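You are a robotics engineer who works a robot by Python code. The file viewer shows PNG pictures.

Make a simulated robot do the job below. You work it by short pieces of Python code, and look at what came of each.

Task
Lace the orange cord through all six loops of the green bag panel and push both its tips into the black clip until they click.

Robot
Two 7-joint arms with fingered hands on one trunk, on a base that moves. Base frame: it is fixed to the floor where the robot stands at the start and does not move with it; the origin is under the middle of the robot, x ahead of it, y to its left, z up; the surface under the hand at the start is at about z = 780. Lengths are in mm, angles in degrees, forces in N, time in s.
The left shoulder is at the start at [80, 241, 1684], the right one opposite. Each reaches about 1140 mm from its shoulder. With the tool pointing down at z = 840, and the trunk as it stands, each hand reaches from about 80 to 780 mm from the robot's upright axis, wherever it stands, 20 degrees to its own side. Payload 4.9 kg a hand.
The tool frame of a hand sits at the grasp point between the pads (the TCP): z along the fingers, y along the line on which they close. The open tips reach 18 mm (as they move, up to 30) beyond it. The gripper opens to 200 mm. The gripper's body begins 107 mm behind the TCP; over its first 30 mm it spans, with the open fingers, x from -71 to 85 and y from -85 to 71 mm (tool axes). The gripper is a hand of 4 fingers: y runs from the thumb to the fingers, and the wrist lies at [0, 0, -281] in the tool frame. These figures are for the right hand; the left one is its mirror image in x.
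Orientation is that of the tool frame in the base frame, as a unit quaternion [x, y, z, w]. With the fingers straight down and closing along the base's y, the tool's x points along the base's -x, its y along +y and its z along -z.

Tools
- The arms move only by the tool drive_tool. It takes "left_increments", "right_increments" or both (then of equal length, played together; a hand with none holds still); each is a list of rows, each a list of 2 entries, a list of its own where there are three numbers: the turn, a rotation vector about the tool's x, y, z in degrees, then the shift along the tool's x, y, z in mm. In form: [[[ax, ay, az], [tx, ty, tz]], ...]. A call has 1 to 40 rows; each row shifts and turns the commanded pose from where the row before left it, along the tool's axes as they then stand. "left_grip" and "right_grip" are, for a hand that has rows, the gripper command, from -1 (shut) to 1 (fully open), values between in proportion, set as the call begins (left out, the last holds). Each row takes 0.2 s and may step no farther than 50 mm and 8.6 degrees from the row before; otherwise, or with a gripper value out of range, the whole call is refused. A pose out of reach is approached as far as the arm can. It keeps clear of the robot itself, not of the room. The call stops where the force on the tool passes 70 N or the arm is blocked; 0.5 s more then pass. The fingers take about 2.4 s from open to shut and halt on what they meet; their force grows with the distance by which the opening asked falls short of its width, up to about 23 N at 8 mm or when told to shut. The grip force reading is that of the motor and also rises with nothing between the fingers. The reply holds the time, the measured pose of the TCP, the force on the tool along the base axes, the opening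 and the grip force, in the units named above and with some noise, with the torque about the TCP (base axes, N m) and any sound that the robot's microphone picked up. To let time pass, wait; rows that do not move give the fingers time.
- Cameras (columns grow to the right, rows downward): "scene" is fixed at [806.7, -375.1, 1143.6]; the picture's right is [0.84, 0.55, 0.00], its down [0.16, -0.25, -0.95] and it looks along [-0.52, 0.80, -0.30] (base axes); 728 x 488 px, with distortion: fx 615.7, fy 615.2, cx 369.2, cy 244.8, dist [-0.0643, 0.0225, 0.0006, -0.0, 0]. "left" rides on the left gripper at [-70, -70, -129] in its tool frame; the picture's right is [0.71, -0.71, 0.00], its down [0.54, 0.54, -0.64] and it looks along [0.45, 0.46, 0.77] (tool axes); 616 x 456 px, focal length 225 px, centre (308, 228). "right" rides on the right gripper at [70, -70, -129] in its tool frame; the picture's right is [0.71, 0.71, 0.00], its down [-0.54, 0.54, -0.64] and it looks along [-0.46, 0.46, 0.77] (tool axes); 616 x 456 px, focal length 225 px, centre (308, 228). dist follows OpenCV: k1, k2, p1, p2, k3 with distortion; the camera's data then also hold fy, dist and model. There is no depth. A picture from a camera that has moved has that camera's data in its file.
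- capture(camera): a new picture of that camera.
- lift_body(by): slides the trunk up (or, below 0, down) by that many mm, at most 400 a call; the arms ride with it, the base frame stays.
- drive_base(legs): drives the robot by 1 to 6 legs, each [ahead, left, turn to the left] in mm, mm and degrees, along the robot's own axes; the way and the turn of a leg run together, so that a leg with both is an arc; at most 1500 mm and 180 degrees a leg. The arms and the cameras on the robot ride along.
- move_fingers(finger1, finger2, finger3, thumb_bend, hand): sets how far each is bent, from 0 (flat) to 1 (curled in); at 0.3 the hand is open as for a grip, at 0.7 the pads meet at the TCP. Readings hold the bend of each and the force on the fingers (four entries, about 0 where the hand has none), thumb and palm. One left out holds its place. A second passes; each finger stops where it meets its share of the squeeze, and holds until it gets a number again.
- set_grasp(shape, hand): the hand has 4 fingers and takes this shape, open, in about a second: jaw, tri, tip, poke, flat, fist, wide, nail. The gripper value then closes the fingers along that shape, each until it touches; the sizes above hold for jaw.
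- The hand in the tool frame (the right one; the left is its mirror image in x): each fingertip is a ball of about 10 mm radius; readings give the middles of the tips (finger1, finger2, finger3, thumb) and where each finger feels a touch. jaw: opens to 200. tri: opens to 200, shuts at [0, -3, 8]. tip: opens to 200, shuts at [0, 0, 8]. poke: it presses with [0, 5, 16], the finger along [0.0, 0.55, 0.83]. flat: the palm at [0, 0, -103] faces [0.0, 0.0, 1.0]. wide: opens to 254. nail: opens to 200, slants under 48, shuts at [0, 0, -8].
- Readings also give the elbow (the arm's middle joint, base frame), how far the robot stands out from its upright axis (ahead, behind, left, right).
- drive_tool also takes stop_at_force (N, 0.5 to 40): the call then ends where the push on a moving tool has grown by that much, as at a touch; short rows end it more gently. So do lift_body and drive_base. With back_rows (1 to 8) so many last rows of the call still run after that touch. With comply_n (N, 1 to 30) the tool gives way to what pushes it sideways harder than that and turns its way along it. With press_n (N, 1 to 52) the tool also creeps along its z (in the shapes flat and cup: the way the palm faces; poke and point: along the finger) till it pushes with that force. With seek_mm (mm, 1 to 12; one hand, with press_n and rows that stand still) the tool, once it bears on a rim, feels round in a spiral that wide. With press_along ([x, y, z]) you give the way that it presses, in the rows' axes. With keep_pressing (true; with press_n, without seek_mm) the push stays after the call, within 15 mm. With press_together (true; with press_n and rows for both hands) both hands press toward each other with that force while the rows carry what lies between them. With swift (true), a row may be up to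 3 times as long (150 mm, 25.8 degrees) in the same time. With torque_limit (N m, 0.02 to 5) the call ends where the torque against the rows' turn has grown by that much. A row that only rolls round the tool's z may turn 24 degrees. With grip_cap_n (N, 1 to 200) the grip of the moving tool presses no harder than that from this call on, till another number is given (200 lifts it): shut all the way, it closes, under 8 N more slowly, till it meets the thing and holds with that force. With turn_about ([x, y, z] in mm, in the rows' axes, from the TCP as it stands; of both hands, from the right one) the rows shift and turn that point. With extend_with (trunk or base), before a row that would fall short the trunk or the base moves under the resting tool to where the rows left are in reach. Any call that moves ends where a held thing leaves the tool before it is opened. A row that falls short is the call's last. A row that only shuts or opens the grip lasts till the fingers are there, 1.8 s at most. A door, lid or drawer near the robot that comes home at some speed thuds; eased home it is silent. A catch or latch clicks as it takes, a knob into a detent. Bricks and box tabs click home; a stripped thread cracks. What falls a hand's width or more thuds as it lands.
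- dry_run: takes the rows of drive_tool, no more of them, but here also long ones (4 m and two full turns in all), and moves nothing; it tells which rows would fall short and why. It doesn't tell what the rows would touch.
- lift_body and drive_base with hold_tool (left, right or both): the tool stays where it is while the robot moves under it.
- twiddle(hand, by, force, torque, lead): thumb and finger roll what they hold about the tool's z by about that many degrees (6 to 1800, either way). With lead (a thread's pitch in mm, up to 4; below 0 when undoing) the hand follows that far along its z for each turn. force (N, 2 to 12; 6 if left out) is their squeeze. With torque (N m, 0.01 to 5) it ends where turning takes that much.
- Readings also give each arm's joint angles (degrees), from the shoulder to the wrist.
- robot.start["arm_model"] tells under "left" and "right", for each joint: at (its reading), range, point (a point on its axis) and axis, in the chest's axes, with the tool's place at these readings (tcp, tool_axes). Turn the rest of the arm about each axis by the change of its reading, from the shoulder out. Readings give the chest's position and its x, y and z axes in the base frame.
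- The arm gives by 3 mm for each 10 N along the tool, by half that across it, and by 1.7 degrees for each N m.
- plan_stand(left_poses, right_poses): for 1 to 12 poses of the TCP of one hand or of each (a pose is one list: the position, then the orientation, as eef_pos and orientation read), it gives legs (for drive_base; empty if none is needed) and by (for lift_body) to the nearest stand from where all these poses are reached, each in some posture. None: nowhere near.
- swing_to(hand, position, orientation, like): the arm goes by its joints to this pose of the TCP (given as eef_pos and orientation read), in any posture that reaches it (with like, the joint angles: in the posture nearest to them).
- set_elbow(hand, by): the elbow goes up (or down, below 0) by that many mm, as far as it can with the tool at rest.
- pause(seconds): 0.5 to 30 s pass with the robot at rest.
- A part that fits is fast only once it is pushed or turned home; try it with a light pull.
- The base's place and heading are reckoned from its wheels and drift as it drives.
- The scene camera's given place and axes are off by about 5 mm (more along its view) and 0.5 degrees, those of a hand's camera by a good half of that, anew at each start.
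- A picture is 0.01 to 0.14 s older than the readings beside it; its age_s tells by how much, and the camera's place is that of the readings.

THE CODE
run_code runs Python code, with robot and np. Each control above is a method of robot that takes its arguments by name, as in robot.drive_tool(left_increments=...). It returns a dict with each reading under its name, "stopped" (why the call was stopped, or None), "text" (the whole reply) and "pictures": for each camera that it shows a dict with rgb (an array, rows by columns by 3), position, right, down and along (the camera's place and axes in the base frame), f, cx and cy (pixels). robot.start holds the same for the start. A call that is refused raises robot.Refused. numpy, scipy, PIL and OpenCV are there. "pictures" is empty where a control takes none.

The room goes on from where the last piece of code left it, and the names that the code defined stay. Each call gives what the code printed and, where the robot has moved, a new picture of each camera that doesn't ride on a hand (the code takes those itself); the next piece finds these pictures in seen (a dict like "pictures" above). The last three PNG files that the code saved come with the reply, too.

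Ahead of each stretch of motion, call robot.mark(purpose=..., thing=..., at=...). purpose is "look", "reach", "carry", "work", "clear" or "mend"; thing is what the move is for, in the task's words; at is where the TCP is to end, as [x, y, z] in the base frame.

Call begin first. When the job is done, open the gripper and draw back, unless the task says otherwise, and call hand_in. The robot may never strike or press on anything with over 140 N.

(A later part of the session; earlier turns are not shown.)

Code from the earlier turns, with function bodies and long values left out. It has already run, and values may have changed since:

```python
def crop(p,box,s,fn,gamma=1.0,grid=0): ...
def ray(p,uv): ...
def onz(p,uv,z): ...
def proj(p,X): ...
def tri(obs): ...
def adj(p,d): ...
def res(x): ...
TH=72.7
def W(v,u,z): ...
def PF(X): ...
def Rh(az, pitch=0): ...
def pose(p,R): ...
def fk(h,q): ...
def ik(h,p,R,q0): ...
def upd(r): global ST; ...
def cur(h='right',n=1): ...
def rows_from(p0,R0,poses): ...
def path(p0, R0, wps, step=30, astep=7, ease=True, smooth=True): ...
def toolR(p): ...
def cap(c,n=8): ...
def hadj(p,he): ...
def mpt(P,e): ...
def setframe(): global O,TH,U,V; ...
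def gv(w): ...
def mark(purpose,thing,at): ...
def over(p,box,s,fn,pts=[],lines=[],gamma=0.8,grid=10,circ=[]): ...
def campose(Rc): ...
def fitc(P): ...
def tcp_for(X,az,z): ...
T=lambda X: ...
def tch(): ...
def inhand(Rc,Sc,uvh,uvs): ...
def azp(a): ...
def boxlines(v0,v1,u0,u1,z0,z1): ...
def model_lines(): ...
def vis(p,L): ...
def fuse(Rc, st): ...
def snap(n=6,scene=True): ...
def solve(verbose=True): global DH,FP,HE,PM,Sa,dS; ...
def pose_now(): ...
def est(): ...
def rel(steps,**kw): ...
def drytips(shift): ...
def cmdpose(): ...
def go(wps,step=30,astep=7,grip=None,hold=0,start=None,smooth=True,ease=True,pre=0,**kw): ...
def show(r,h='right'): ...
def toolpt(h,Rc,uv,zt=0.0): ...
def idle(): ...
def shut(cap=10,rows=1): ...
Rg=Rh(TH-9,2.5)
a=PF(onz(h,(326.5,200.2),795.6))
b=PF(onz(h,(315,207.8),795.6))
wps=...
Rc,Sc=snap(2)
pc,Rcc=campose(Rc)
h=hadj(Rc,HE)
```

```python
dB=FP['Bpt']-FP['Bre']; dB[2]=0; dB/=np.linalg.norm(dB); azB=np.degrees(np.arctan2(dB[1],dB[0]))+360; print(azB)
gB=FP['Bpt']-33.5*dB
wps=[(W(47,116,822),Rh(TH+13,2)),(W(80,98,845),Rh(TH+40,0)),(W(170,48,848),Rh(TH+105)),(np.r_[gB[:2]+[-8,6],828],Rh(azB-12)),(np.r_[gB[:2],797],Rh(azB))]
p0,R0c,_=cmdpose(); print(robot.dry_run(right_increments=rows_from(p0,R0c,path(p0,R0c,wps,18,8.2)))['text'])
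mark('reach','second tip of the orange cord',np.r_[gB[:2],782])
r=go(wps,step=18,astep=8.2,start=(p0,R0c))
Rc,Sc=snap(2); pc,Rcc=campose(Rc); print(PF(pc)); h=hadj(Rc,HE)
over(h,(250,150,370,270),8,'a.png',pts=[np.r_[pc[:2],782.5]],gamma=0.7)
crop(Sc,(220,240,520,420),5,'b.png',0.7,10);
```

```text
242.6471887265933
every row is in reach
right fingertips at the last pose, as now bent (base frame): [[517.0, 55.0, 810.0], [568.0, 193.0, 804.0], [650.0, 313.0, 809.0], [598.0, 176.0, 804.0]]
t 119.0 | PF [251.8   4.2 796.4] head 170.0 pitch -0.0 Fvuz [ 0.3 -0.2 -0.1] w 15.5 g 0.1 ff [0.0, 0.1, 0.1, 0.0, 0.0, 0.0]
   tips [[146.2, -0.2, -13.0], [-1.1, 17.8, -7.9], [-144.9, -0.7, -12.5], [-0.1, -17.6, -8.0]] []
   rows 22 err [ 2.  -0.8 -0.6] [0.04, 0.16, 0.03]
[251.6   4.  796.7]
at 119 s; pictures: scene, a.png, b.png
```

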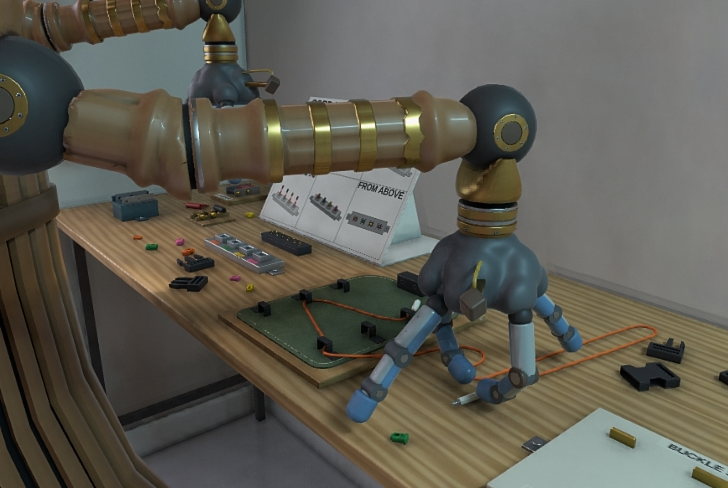

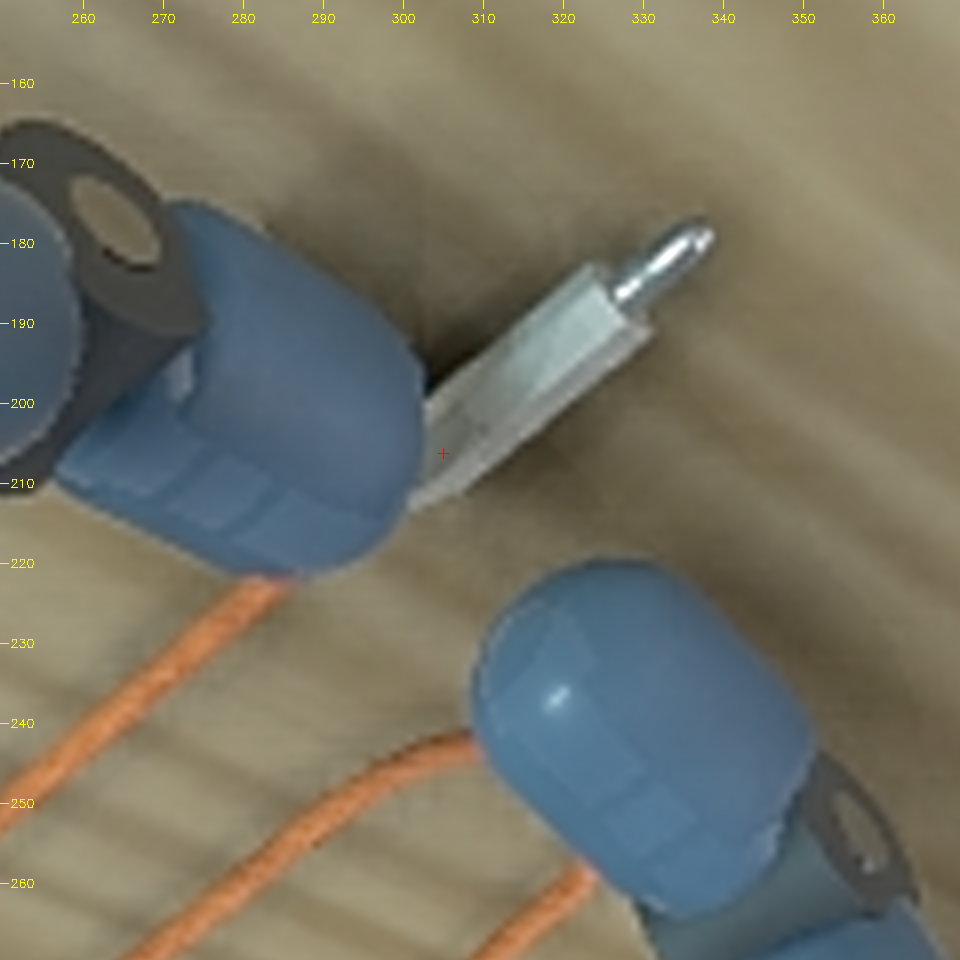

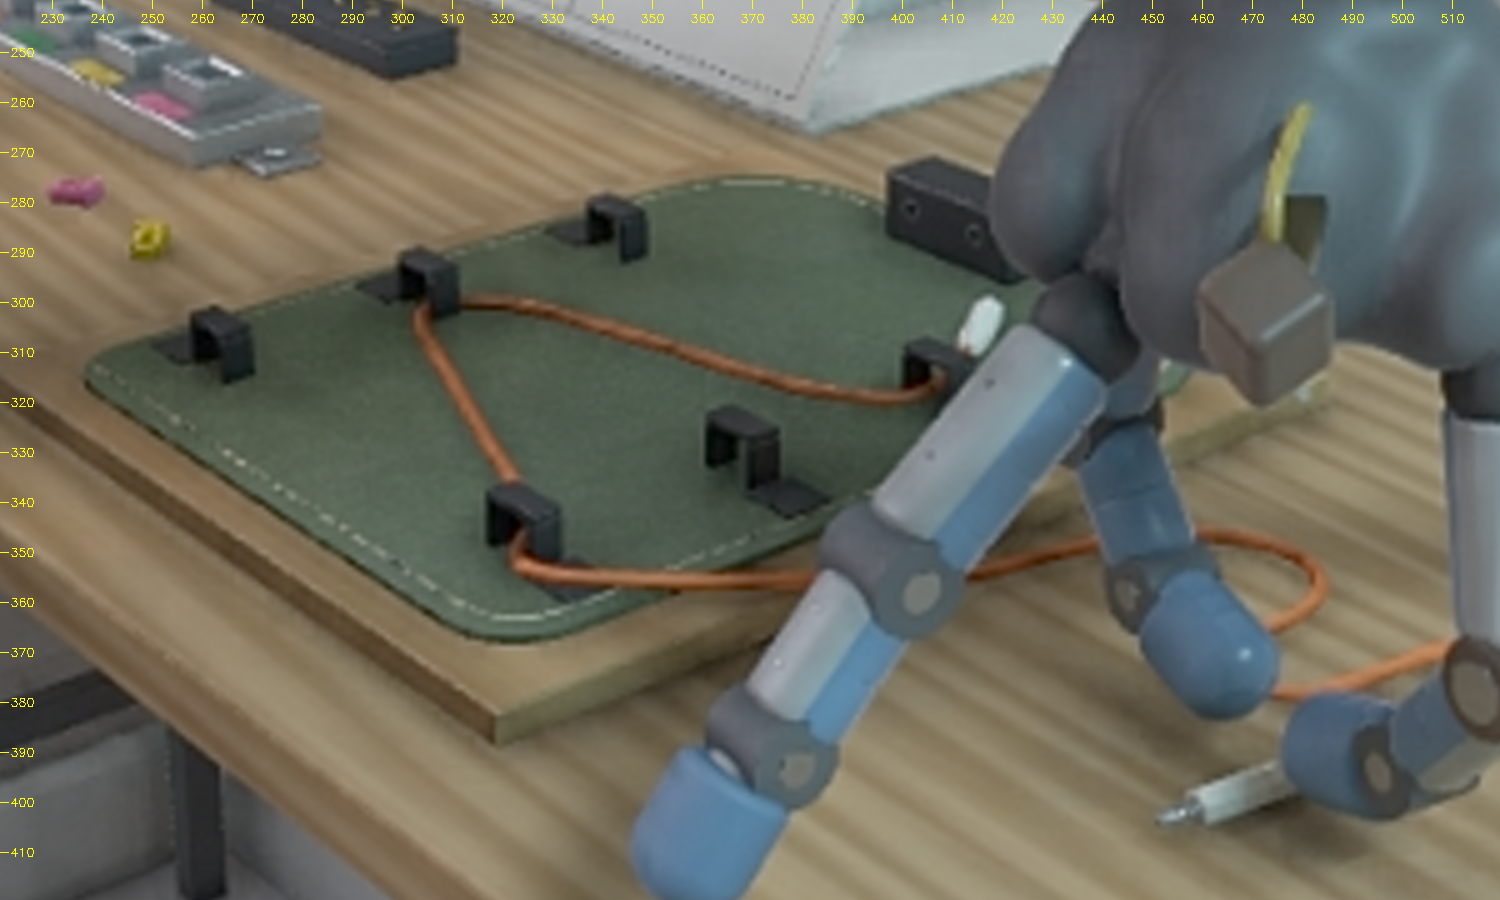

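```python
pt=onz(h,(338.3,177.8),782.6); print(Rcc.inv().apply(pt-pc))
p0,R0c,_=cmdpose(); d=Rcc.inv().apply(pt-pc); tg=p0+R0c.apply([d[0]-33,d[1],0]); tg[2]=782.2
r=go([(tg,Rh(azB))],step=5,start=(p0,R0c))
shut(10,3)
Rc,Sc=snap(1); pc,Rcc=campose(Rc); print(PF(pc)); h=hadj(Rc,HE)
over(h,(250,150,370,270),7,'a.png',gamma=0.7);
```

```text
[33.3 -0.3 14.1]
t 120.1 | PF [250.    3.3 780.9] head 170.0 pitch -0.2 Fvuz [-0.4  0.4 -0.2] w 15.6 g 0.0 ff [0.0, 0.1, 0.1, 0.0, 0.0, 0.0]
   tips [[146.2, -0.2, -13.0], [-1.1, 17.8, -7.9], [-144.9, -0.7, -12.5], [-0.1, -17.6, -8.0]] []
   rows 4 err [ 0.6 -1.  -1.3] [-0.08, 0.35, 0.03]
t 121.8 | PF [250.7   4.2 784.2] head 169.9 pitch 0.2 Fvuz [-0.   0.1  1.5] w 1.2 g 10.1 ff [3.1, 7.0, 0.0, 0.0, 7.3, 0.0]
   tips [[132.9, -0.1, -3.2], [0.0, 9.5, -8.0], [-136.9, -0.2, -5.8], [-0.4, -8.7, -8.3]]
t 122.8 | PF [249.6   3.7 781.8] head 170.0 pitch 0.0 Fvuz [-0.  -0.1  3.3] w 125.6 g 8.5 ff [0.0, 8.7, 0.0, 0.0, 8.9, 0.1]
   tips [[140.9, 0.4, -8.8], [0.0, 9.5, -8.0], [-142.3, 0.3, -11.0], [-0.4, -8.7, -8.3]] ['right_touch: [-, [1.1, 2.5, -0.8], -, [1.6, -2.9, -1.8]]']
[250.1   3.3 782.2]
at 123 s; pictures: scene, a.png
```

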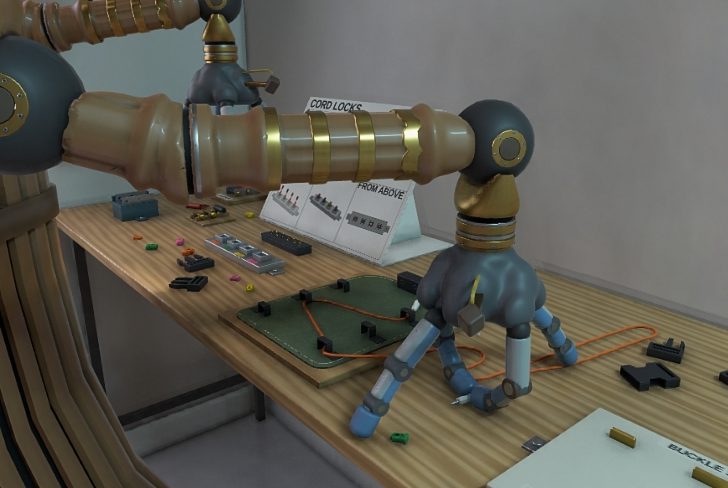

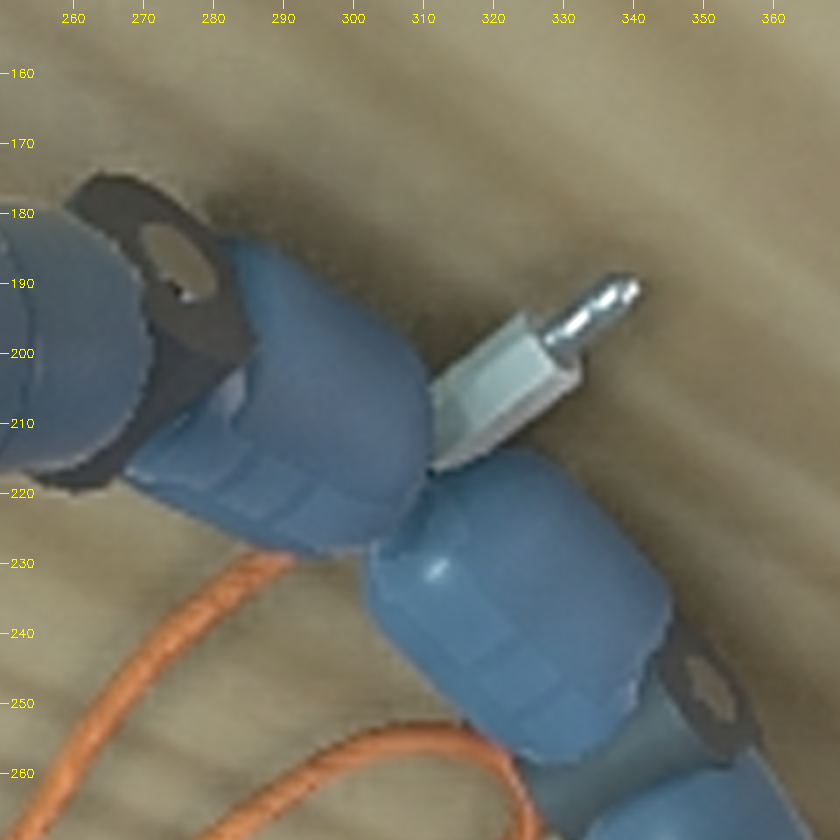

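```python
Rg=Rh(TH,-1.5)
wps=[(W(248,-6,808),Rh(azB)),(W(228,-55,822),Rh(TH+150)),(W(170,-108,822),Rh(TH+112)),(W(80,-128,822),Rh(TH+78)),(W(-10,-128,822),Rh(TH+45)),(W(-75,-127,820),Rh(TH+12,-1)),(W(-72,-116,808),Rg)]
p0,R0c,_=cmdpose(); print(robot.dry_run(right_increments=rows_from(p0,R0c,path(p0,R0c,wps,16,7)))['text'])
mark('carry','second tip of the orange cord, to the first left loop',wps[-1][0])
```

```text
every row is in reach
right fingertips at the last pose, as now bent (base frame): [[282.0, 298.0, 821.0], [250.0, 162.0, 816.0], [198.0, 29.0, 816.0], [232.0, 167.0, 816.0]]
at 123 s; pictures: scene
```

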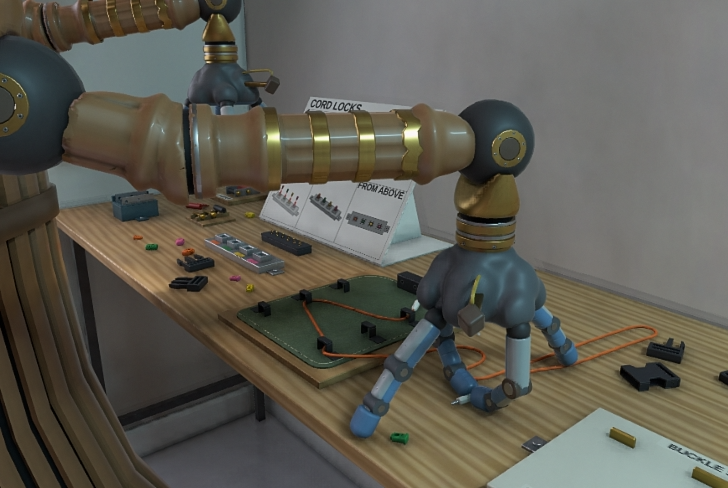

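```python
r=go(wps,step=16,astep=7,start=(p0,R0c))
Rc,Sc=snap(2); pc,Rcc=campose(Rc); print(PF(pc)); h=hadj(Rc,HE)
over(h,(270,125,400,255),8,'a.png',pts=[W(-71.7,-74.2,798.5),W(-71.7,-65.2,798.5)],lines=vis(h,model_lines()),gamma=0.6)
crop(Sc,(190,250,590,430),4,'b.png',0.7,20);
```

```text
t 130.0 | PF [ -71.8 -116.1  809. ] head 0.1 pitch -1.3 Fvuz [-0.  -0.6  0. ] w 125.6 g 9.1 ff [0.1, 8.9, 0.0, 0.0, 8.7, 0.0]
   tips [[140.9, 0.4, -8.8], [0.0, 9.5, -8.0], [-143.0, -0.6, -12.0], [-0.4, -8.7, -8.3]] ['right_touch: [-, [0.0, 3.1, -0.7], -, [0.5, -1.7, -0.9]]']
   rows 30 err [ 0.2 -0.1  1. ] [-0.06, 0.32, 0.1]
[ -71.1 -116.2  809.1]
at 130 s; pictures: scene, a.png, b.png
```

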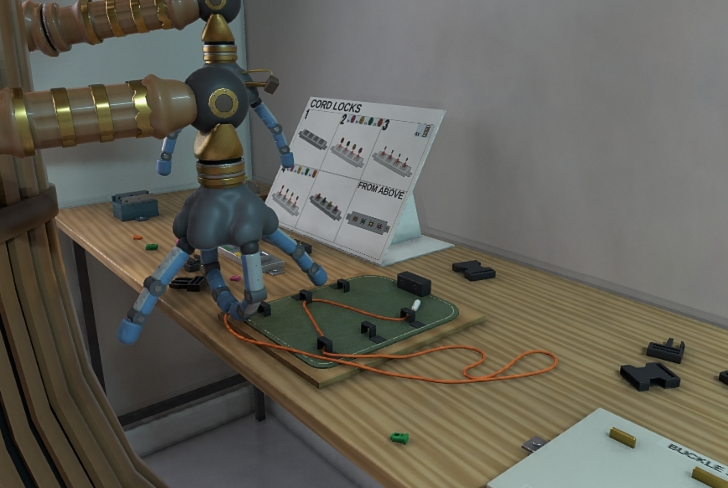

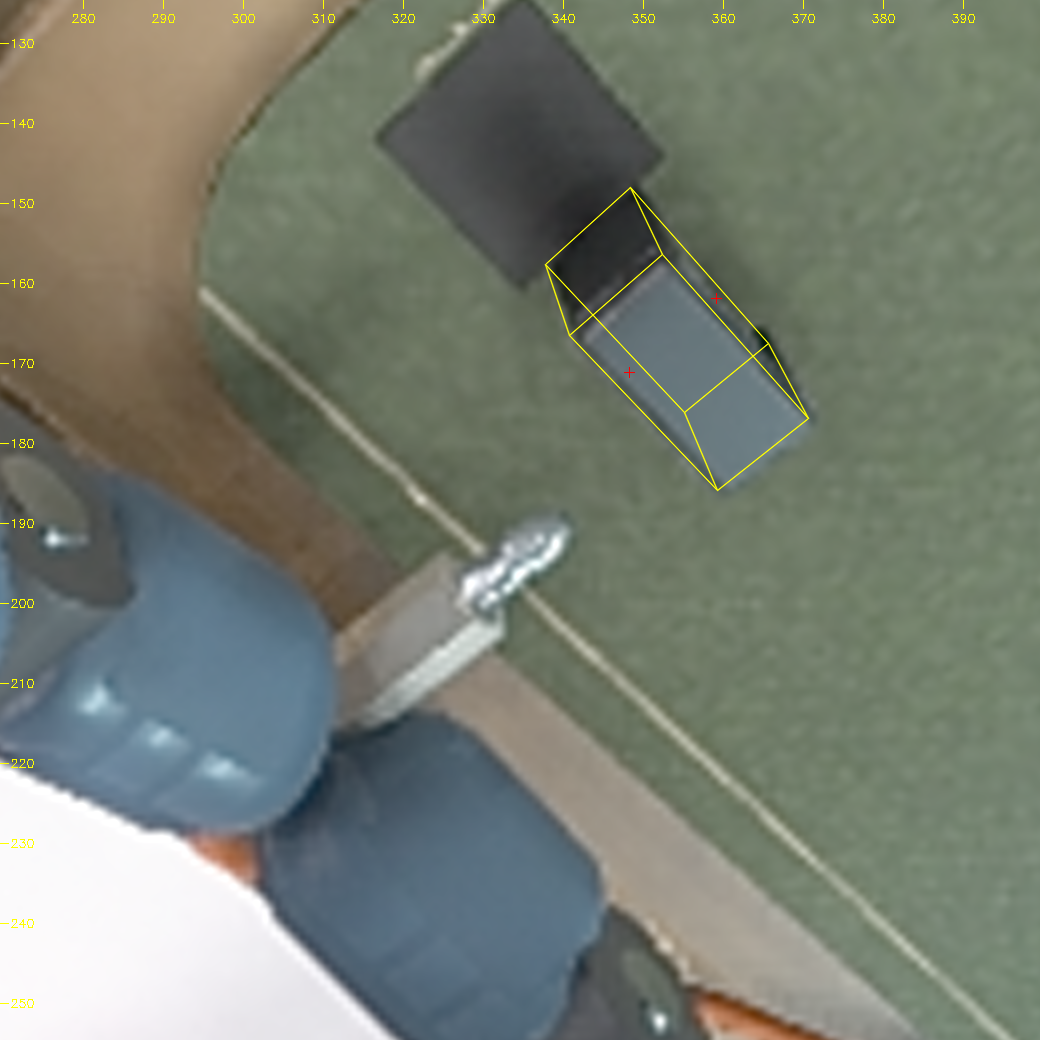

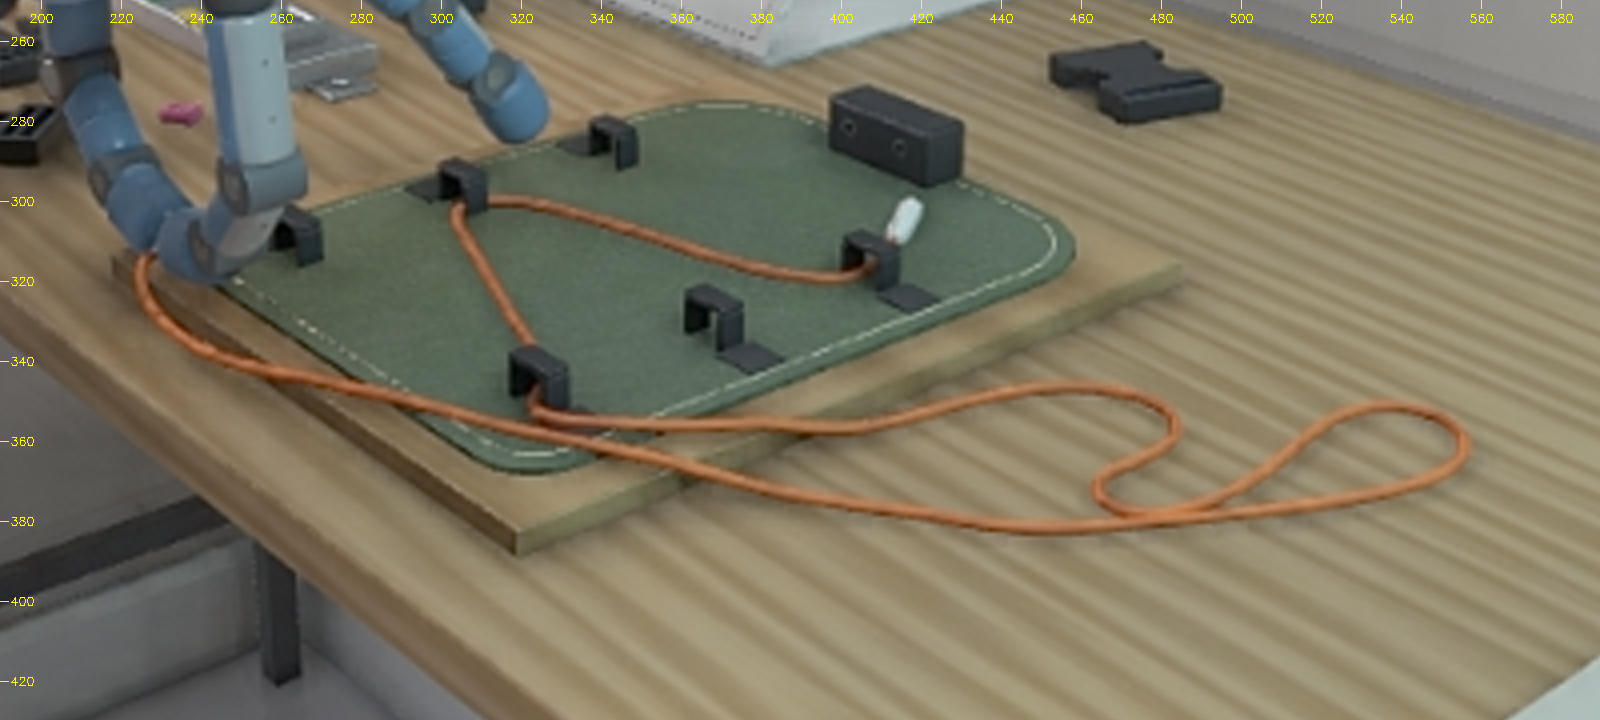

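```python
Rg=Rh(TH,-3)
mark('work','second tip of the orange cord, into the first left loop',W(-72,-84.5,797.5))
r=go([(W(-72,-111,799),Rh(TH,-2)),(W(-72,-100,797.6),Rg),(W(-72,-84.5,797.3),Rg)],step=5,stop_at_force=3)
r=go([],hold=1,grip=gv(12))
Rc,Sc=snap(2); pc,Rcc=campose(Rc); print(PF(pc)); h=hadj(Rc,HE)
over(h,(250,160,370,280),8,'a.png',pts=[W(-71.7,-74.2,796),W(-71.7,-65.2,796)],gamma=0.6);
```

```text
t 132.3 | PF [-72.2 -83.4 797.6] head 0.1 pitch -2.5 Fvuz [ 0.6  0.7 -0.2] w 124.4 g 8.8 ff [0.4, 9.0, 0.0, 0.0, 8.8, 0.0]
   tips [[138.6, 0.0, -8.0], [0.0, 9.5, -8.0], [-142.5, -0.4, -11.7], [-0.4, -8.7, -8.3]] ['right_touch: [[149.7, 0.8, -4.0], [-0.3, 3.2, -0.8], -, [0.2, -1.9, -1.4]]']
   rows 9 err [-0.2  1.1  0.3] [-0.42, 0.27, 0.1]
t 133.5 | PF [-72.3 -83.4 797.6] head 0.1 pitch -2.5 Fvuz [ 0.1 -0.2 -0.3] w 11.3 g 0.0 ff [0.3, 0.0, 0.1, 0.0, 0.0, 0.1]
   tips [[139.7, -0.7, -9.0], [0.1, 14.6, -8.0], [-144.2, -0.5, -11.9], [-0.4, -15.2, -7.9]] ['right_touch: [[150.3, 1.4, -4.2], -, -, -]']
[-72.  -84.6 797.6]
at 134 s; pictures: scene, a.png
```

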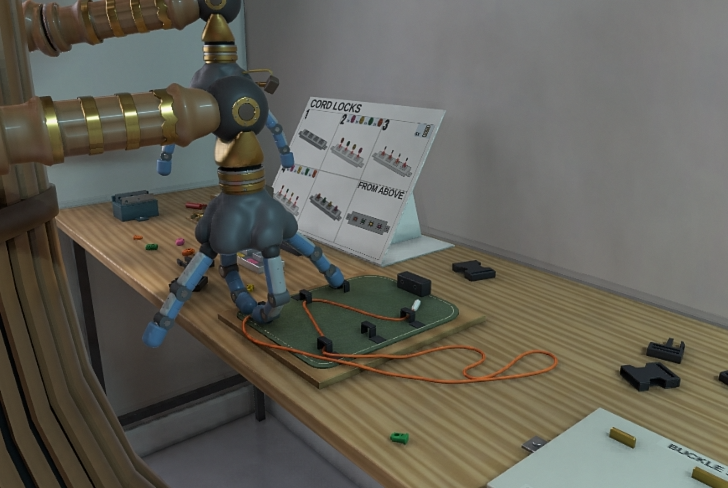

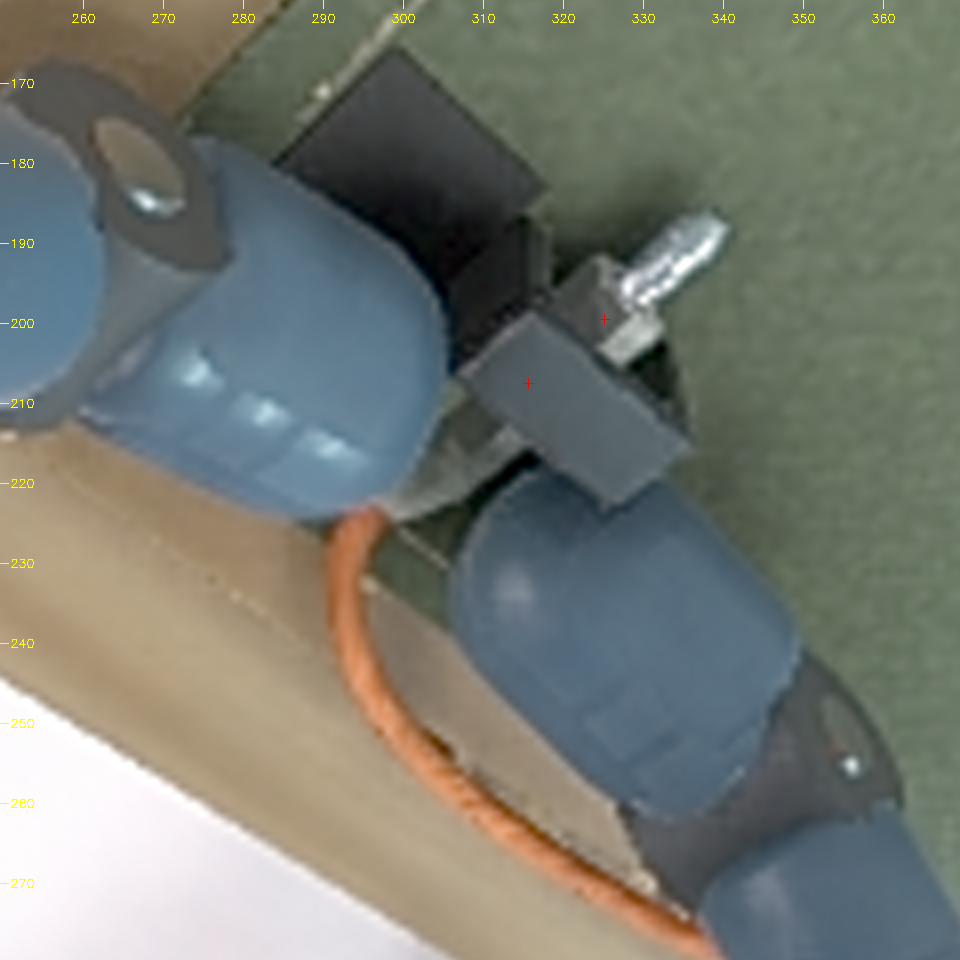

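```python
a=PF(onz(h,(296,223),795.6)); print(a,PF(onz(h,(292.7,232),795)))
mark('reach','orange cord, just behind its second tip',W(-71,-98.5,796.4))
Rg=Rh(TH,-2)
r=go([(W(-71,-98.7,796.4),Rg)],step=7)
shut(10,1)
mark('work','second tip of the orange cord, through the first left loop',W(-72,-84.5,798.5))
r=go([(W(-71.3,-97.5,798.8),Rh(TH,-3)),(W(-72,-84.3,798.5),Rh(TH,-4.5))],step=4,astep=2,stop_at_force=4)
Rc,Sc=snap(1); pc,Rcc=campose(Rc); print(PF(pc)); h=hadj(Rc,HE)
over(h,(260,150,380,270),8,'a.png',pts=[W(-71.7,-74.2,796),W(-71.7,-65.2,796)],gamma=0.6);
```

```text
[-72.2 -93.7 795.6] [ -67.9 -102.   795. ]
t 134.7 | PF [-72.3 -97.7 796.5] head 0.1 pitch -2.0 Fvuz [-0.1  0.5  0. ] w 11.5 g 0.1 ff [0.1, 0.0, 0.0, 0.0, 0.0, 0.1]
   tips [[144.6, -0.3, -11.6], [0.0, 15.9, -7.8], [-145.9, -0.4, -12.8], [-0.4, -15.2, -7.9]] []
   rows 4 err [-1.3  1.   0.1] [-0.04, -0.02, 0.09]
t 135.8 | PF [-72.4 -98.4 797.4] head 0.1 pitch -2.0 Fvuz [ 0.3 -0.4  1.4] w 0.2 g 4.7 ff [0.1, 1.4, 0.0, 0.0, 0.9, 0.1]
   tips [[143.7, -0.2, -11.7], [0.3, 8.3, -5.8], [-145.9, -0.4, -12.8], [-0.3, -7.2, -5.8]]
t 136.8 | PF [-72.1 -98.4 797.7] head 0.1 pitch -2.1 Fvuz [ 1.5 -0.7  4. ] w 130.1 g 1.7 ff [0.0, 2.1, 0.0, 0.0, 1.1, 0.0]
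   tips [[145.8, 0.4, -13.1], [0.6, 6.8, -4.8], [-145.9, 0.2, -14.1], [-0.3, -7.2, -5.8]] ['right_touch: [-, [-2.6, 1.3, 2.6], -, [4.9, -1.4, 1.9]]']
t 138.3 | PF [-71.6 -83.7 799.6] head 0.0 pitch -4.3 Fvuz [-0.5 -0.4  1.2] w 130.1 g 1.6 ff [0.1, 1.4, 0.0, 0.1, 1.4, 0.0]
   tips [[145.8, 0.4, -13.1], [0.6, 6.8, -4.8], [-140.6, -0.1, -10.8], [-0.3, -7.2, -5.8]] ['right_touch: [-, [1.5, 2.4, 2.0], -, [6.2, -2.4, 2.2]]']
   rows 6 err [0.4 0.6 1.1] [-0.25, -0.1, -0.01]
[-71.5 -84.2 798.4]
at 138 s; pictures: scene, a.png
```

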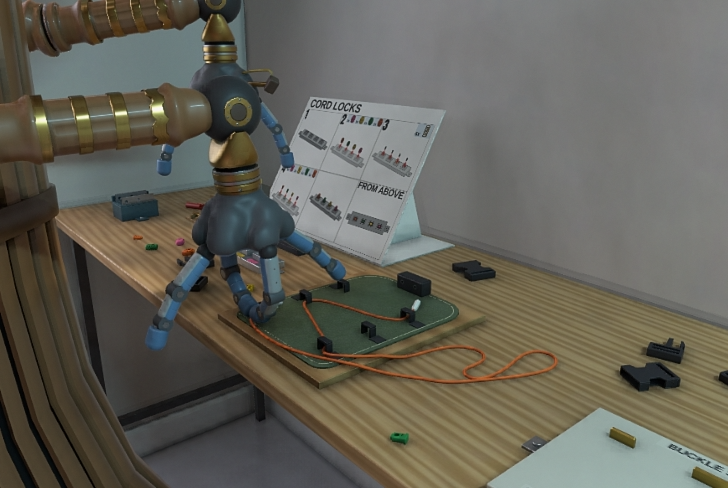

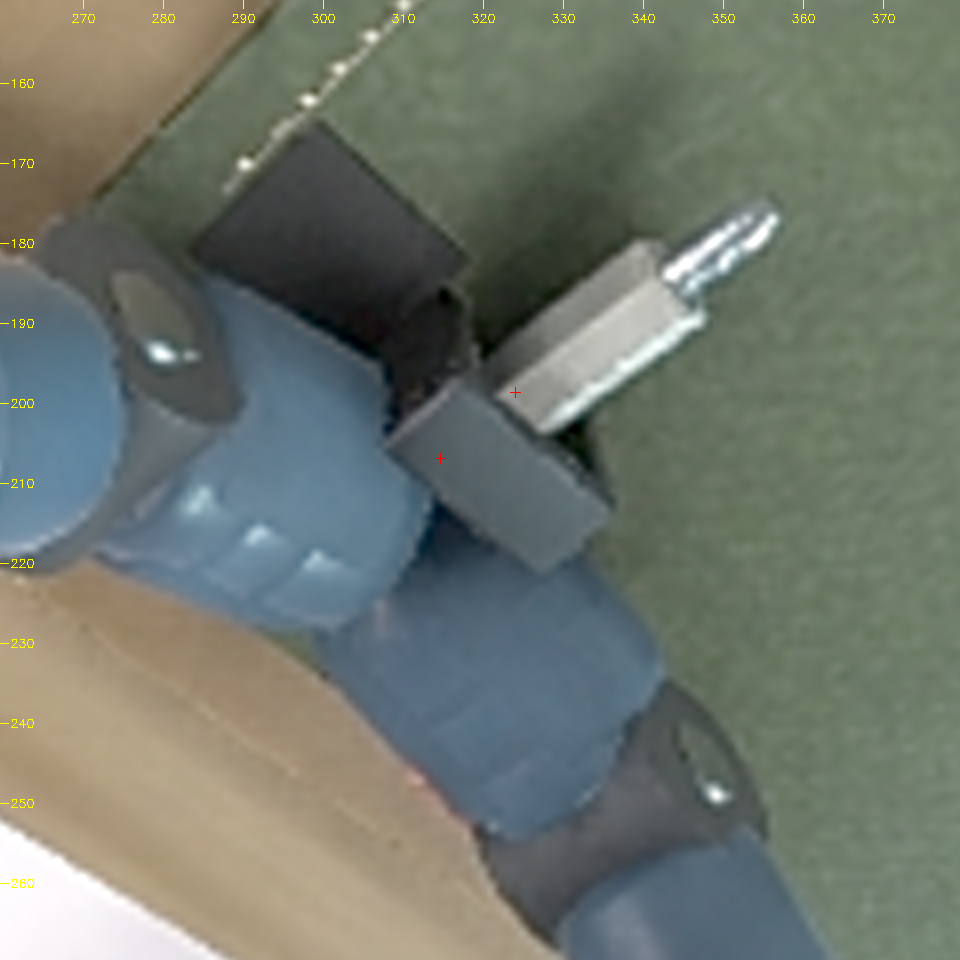

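```python
mark('reach','second tip of the orange cord, beyond the first left loop',W(-71.5,-55,795))
Rg=Rh(TH-5,-4)
r=go([(W(-72,-85,810),Rh(TH,-4)),(W(-72,-71,814),Rh(TH-2,-4)),(W(-71.8,-57,811),Rg),(W(-71.5,-54.3,802),Rg)],step=9,grip=gv(14),pre=2)
Rc,Sc=snap(2); pc,Rcc=campose(Rc); print(PF(pc)); h=hadj(Rc,HE)
over(h,(250,160,370,280),8,'a.png',pts=[W(-71.7,-74.2,796),W(-71.7,-65.2,796),np.r_[pc[:2],796]],gamma=0.6);
```

```text
t 141.1 | PF [-71.6 -53.  800.6] head -5.0 pitch -3.8 Fvuz [-0.   0.1 -0.1] w 14.2 g 0.0 ff [0.0, 0.0, 0.0, 0.0, 0.0, 0.1]
   tips [[145.8, 0.4, -13.1], [0.0, 15.9, -9.1], [-145.1, -0.2, -12.3], [0.0, -16.6, -8.6]] []
   rows 9 err [-0.1  1.3 -1.4] [-0.17, 0.16, -0.02]
[-70.5 -53.6 801.2]
at 141 s; pictures: scene, a.png
```

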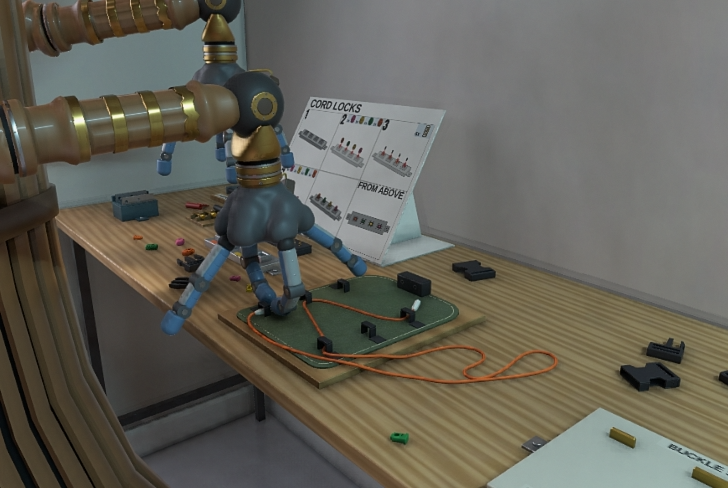

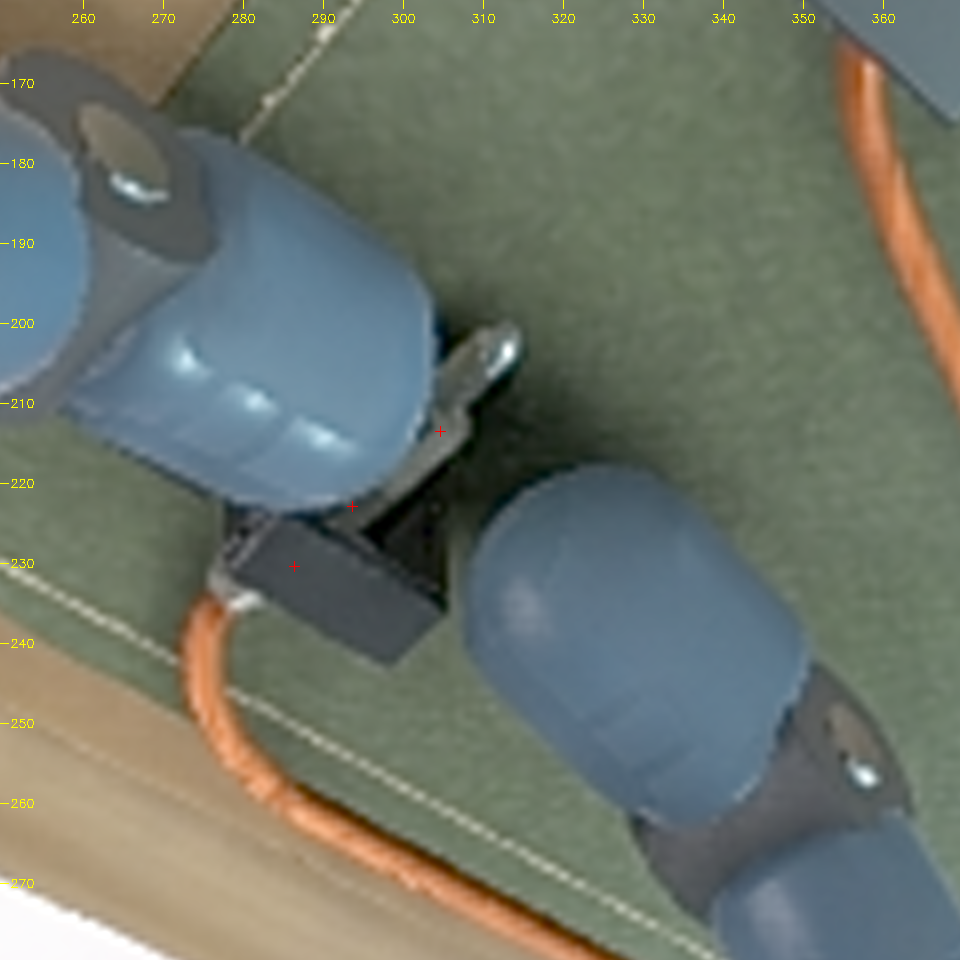

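```python
a=PF(onz(h,(314,200.3),795.6)); b=PF(onz(h,(278,234),795.6)); print(a,b)
r=go([(W(-74,-55.6,795.0),Rh(TH-3,-3.5))],step=4)
shut(16,2)
Rc,Sc=snap(1); pc,Rcc=campose(Rc); print(PF(pc)); h=hadj(Rc,HE)
over(h,(250,160,370,280),8,'a.png',gamma=0.6);
```

```text
[-72.1 -41.1 795.6] [-74.5 -81.3 795.6]
t 142.2 | PF [-74.3 -54.9 794.7] head -3.1 pitch -3.6 Fvuz [-0.3 -0.4  0.3] w 14.2 g 0.1 ff [0.1, 0.0, 0.1, 0.1, 0.1, 0.1]
   tips [[145.8, 0.4, -13.1], [0.0, 15.9, -9.1], [-145.1, -0.2, -12.3], [0.0, -16.6, -8.6]] []
   rows 3 err [-0.3  0.7 -0.3] [0.11, -0.05, -0.12]
t 143.7 | PF [-74.5 -53.4 797.2] head -3.1 pitch -4.0 Fvuz [0.2 0.3 1.3] w 0.0 g 9.1 ff [3.1, 7.8, 0.0, 0.0, 8.5, 0.0]
   tips [[137.8, -0.3, -6.1], [-0.3, 9.2, -7.6], [-132.8, -0.2, -4.5], [0.4, -9.4, -7.2]]
t 144.8 | PF [-74.7 -53.7 797.3] head -3.1 pitch -4.0 Fvuz [0.1 1.6 2.7] w 124.3 g 10.0 ff [0.6, 9.1, 0.0, 0.0, 9.6, 0.1]
   tips [[138.9, -0.1, -7.2], [-0.3, 9.2, -7.6], [-139.9, 0.3, -9.7], [0.4, -9.4, -7.2]] ['right_touch: [[129.1, -1.1, -2.9], [0.1, 2.9, -2.6], -, [-0.5, -1.7, -1.0]]']
[-74.1 -54.5 797. ]
at 145 s; pictures: scene, a.png
```

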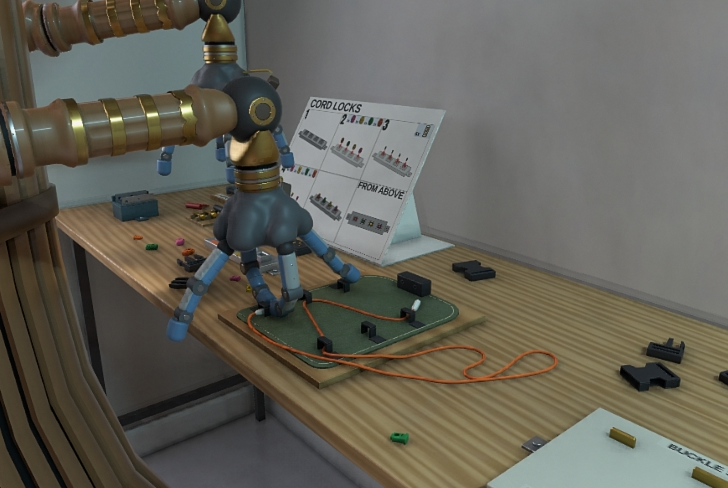

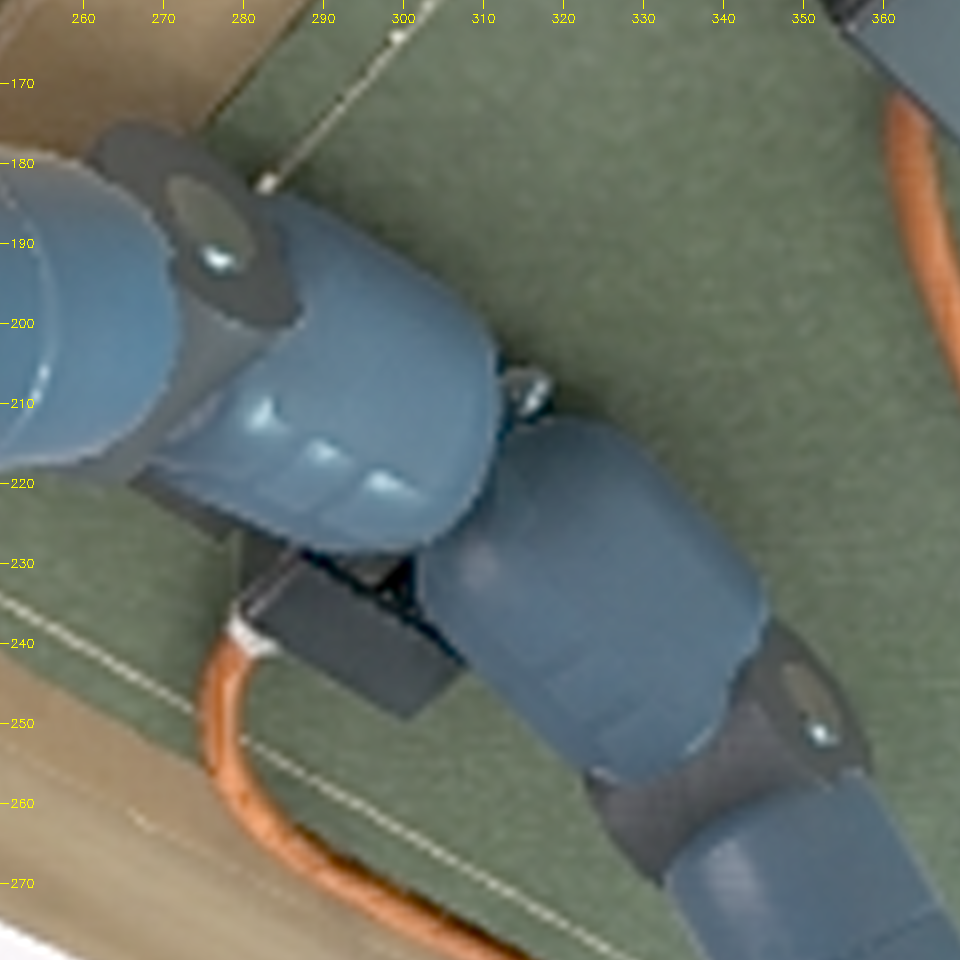

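```python
Rg=Rh(TH-2,-1.5)
wps=[(W(-73.5,-44,797.5),Rh(TH-3,-3.5)),(W(-72,-32,800),Rh(TH-5,-3.5)),(W(-56,-24,815),Rh(TH-16,-3)),(W(-10,-22,821),Rh(TH-38,-2)),(W(60,-24,821),Rh(TH-42,-2)),(W(116,-25,820),Rh(TH-28,-2)),(W(92,-26,817),Rh(TH-12,-1.5)),(W(71.2,-24,805),Rg)]
mark('carry','second tip of the orange cord, across to the second right loop',wps[-1][0])
r=go(wps,step=12,astep=5)
Rc,Sc=snap(2); pc,Rcc=campose(Rc); print(PF(pc)); h=hadj(Rc,HE)
over(h,(240,140,380,280),7,'a.png',pts=[W(71.7,-4.5,798.5),W(71.7,4.5,798.5)],lines=vis(h,model_lines()),gamma=0.6)
crop(Sc,(220,250,560,420),4.5,'b.png',0.7,20);
```

```text
t 150.5 | PF [ 70.8 -24.1 805.2] head -1.9 pitch -1.5 Fvuz [ 0.5 -0.6 -0.1] w 125.4 g 9.1 ff [0.0, 8.9, 0.0, 0.1, 8.6, 0.0]
   tips [[140.6, 0.1, -7.7], [-0.3, 9.2, -7.6], [-139.9, 0.3, -9.7], [0.4, -9.4, -7.2]] ['right_touch: [-, [-0.3, 1.9, -1.0], -, [-0.6, -1.8, -0.7]]']
   rows 26 err [-0.4 -0.1  0.2] [-0.15, -0.3, 0.12]
[ 71.5 -23.9 805.5]
at 150 s; pictures: scene, a.png, b.png
```

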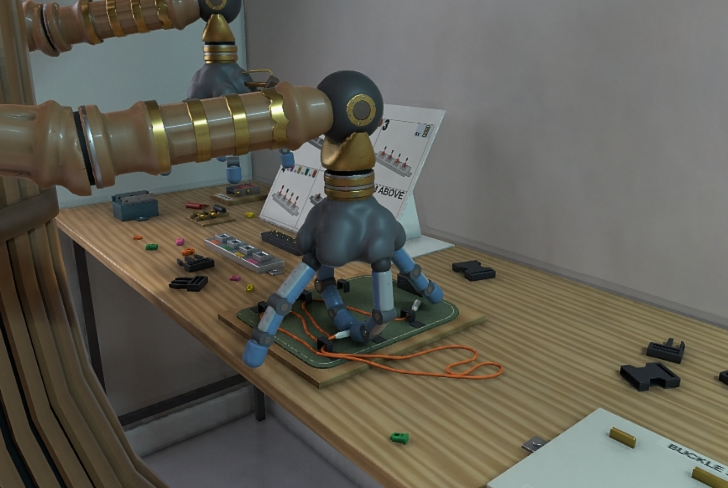

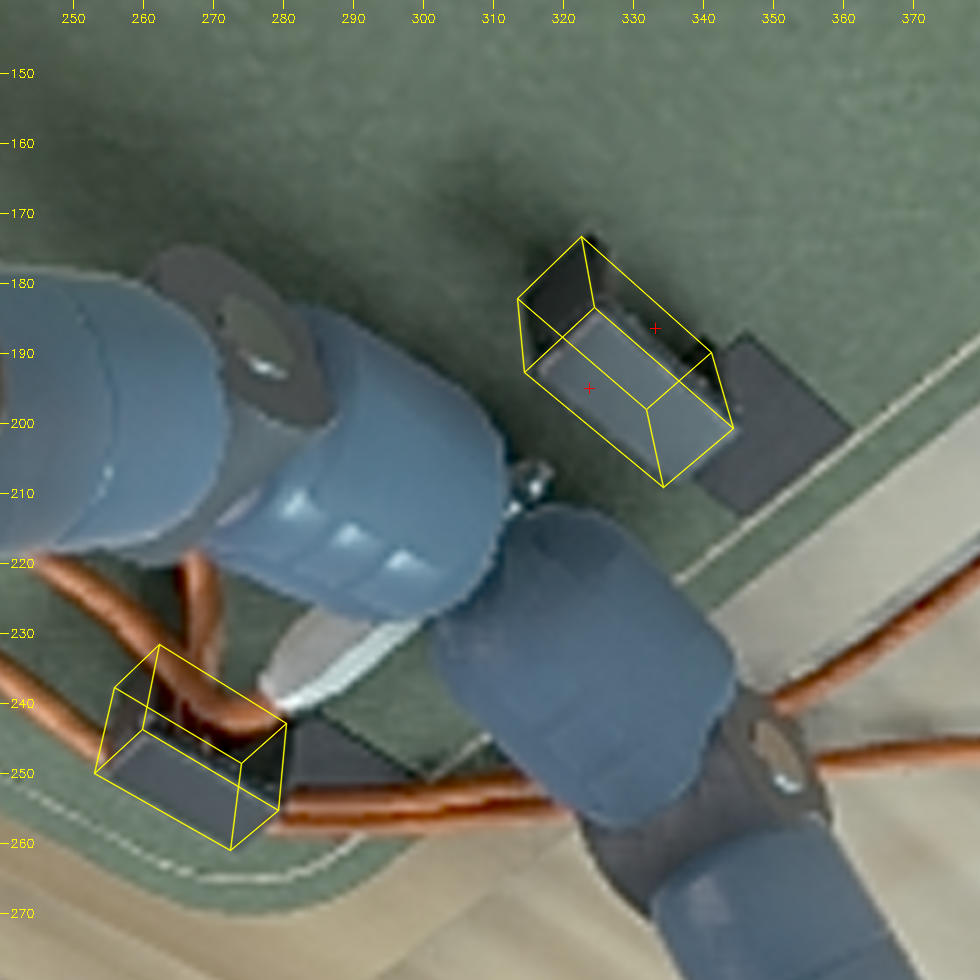

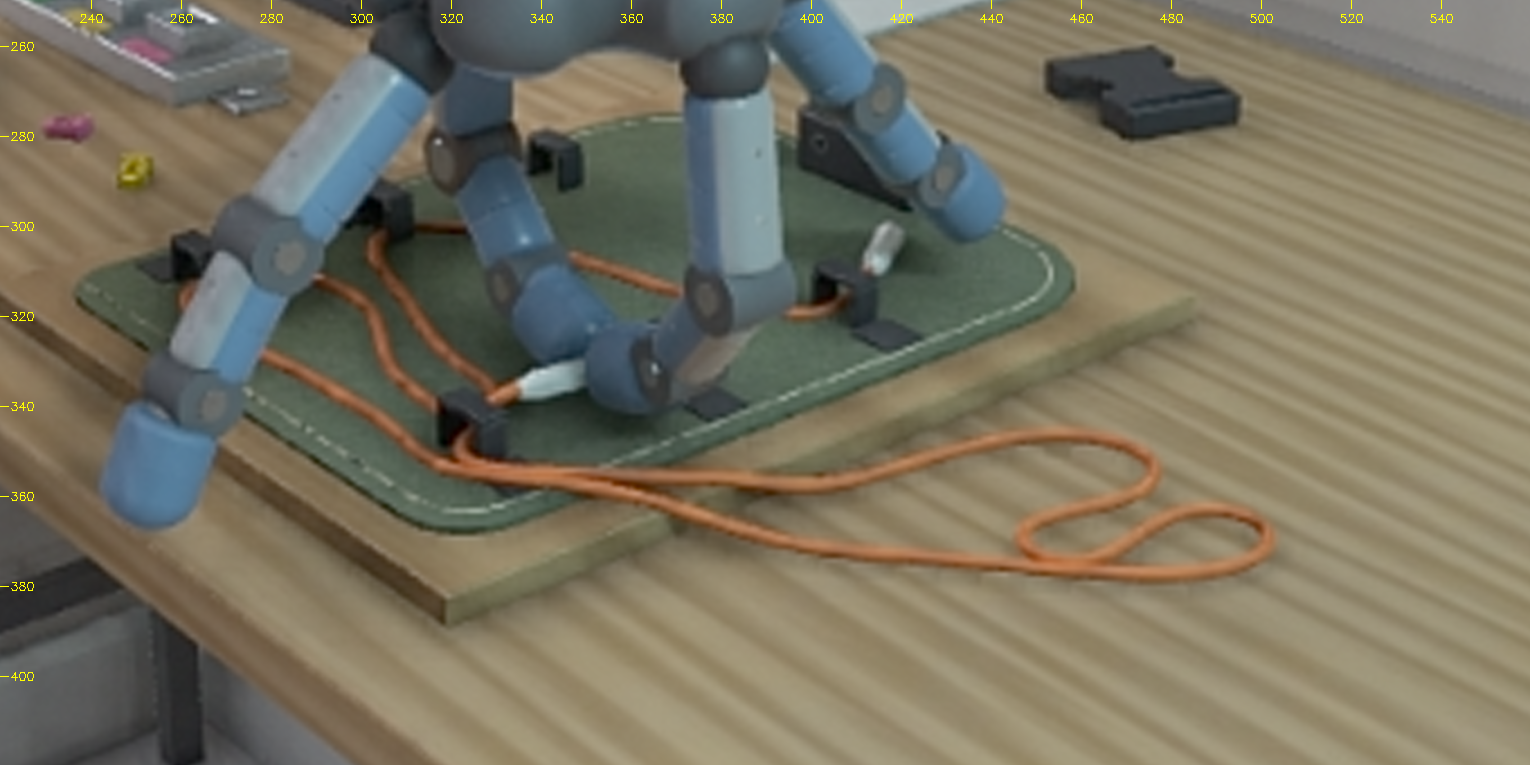

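```python
mark('carry','second tip of the orange cord, into the second right loop',W(71.3,-14,796.8))
Rg=Rh(TH-1,-1)
r=go([(W(71.2,-19,798.5),Rg),(W(71.3,-13.8,796.6),Rg)],step=4,stop_at_force=4)
r=go([],hold=1,grip=gv(12))
Rc,Sc=snap(2); pc,Rcc=campose(Rc); print(PF(pc)); h=hadj(Rc,HE)
over(h,(240,160,360,280),8,'a.png',pts=[W(71.7,-4.5,796),W(71.7,4.5,796)],gamma=0.6)
crop(Sc,(290,290,420,380),10,'b.png',0.7,10);
```

```text
t 152.0 | PF [ 71.5 -13.  795.8] head -1.1 pitch -1.0 Fvuz [-0.3 -1.1  1.8] w 125.4 g 9.9 ff [0.0, 9.8, 0.0, 0.0, 10.1, 0.0]
   tips [[140.6, 0.1, -7.7], [-0.3, 9.2, -7.6], [-139.9, 0.3, -9.7], [0.4, -9.4, -7.2]] ['right_touch: [-, [1.3, 4.3, -1.5], -, [1.0, -3.5, -1.1]]']
   rows 5 err [ 0.2  0.8 -0.8] [0.01, 0.16, -0.05]
t 154.1 | PF [ 71.2 -13.5 796. ] head -1.1 pitch -1.0 Fvuz [ 0.3 -0.9  0.3] w 10.5 g 0.1 ff [0.0, 0.0, 0.0, 0.0, 0.0, 0.0]
   tips [[142.6, -0.6, -10.1], [-0.2, 14.5, -6.5], [-145.6, 0.5, -13.5], [0.0, -15.6, -7.7]] []
[ 71.6 -14.7 796.3]
at 154 s; pictures: scene, a.png, b.png
```

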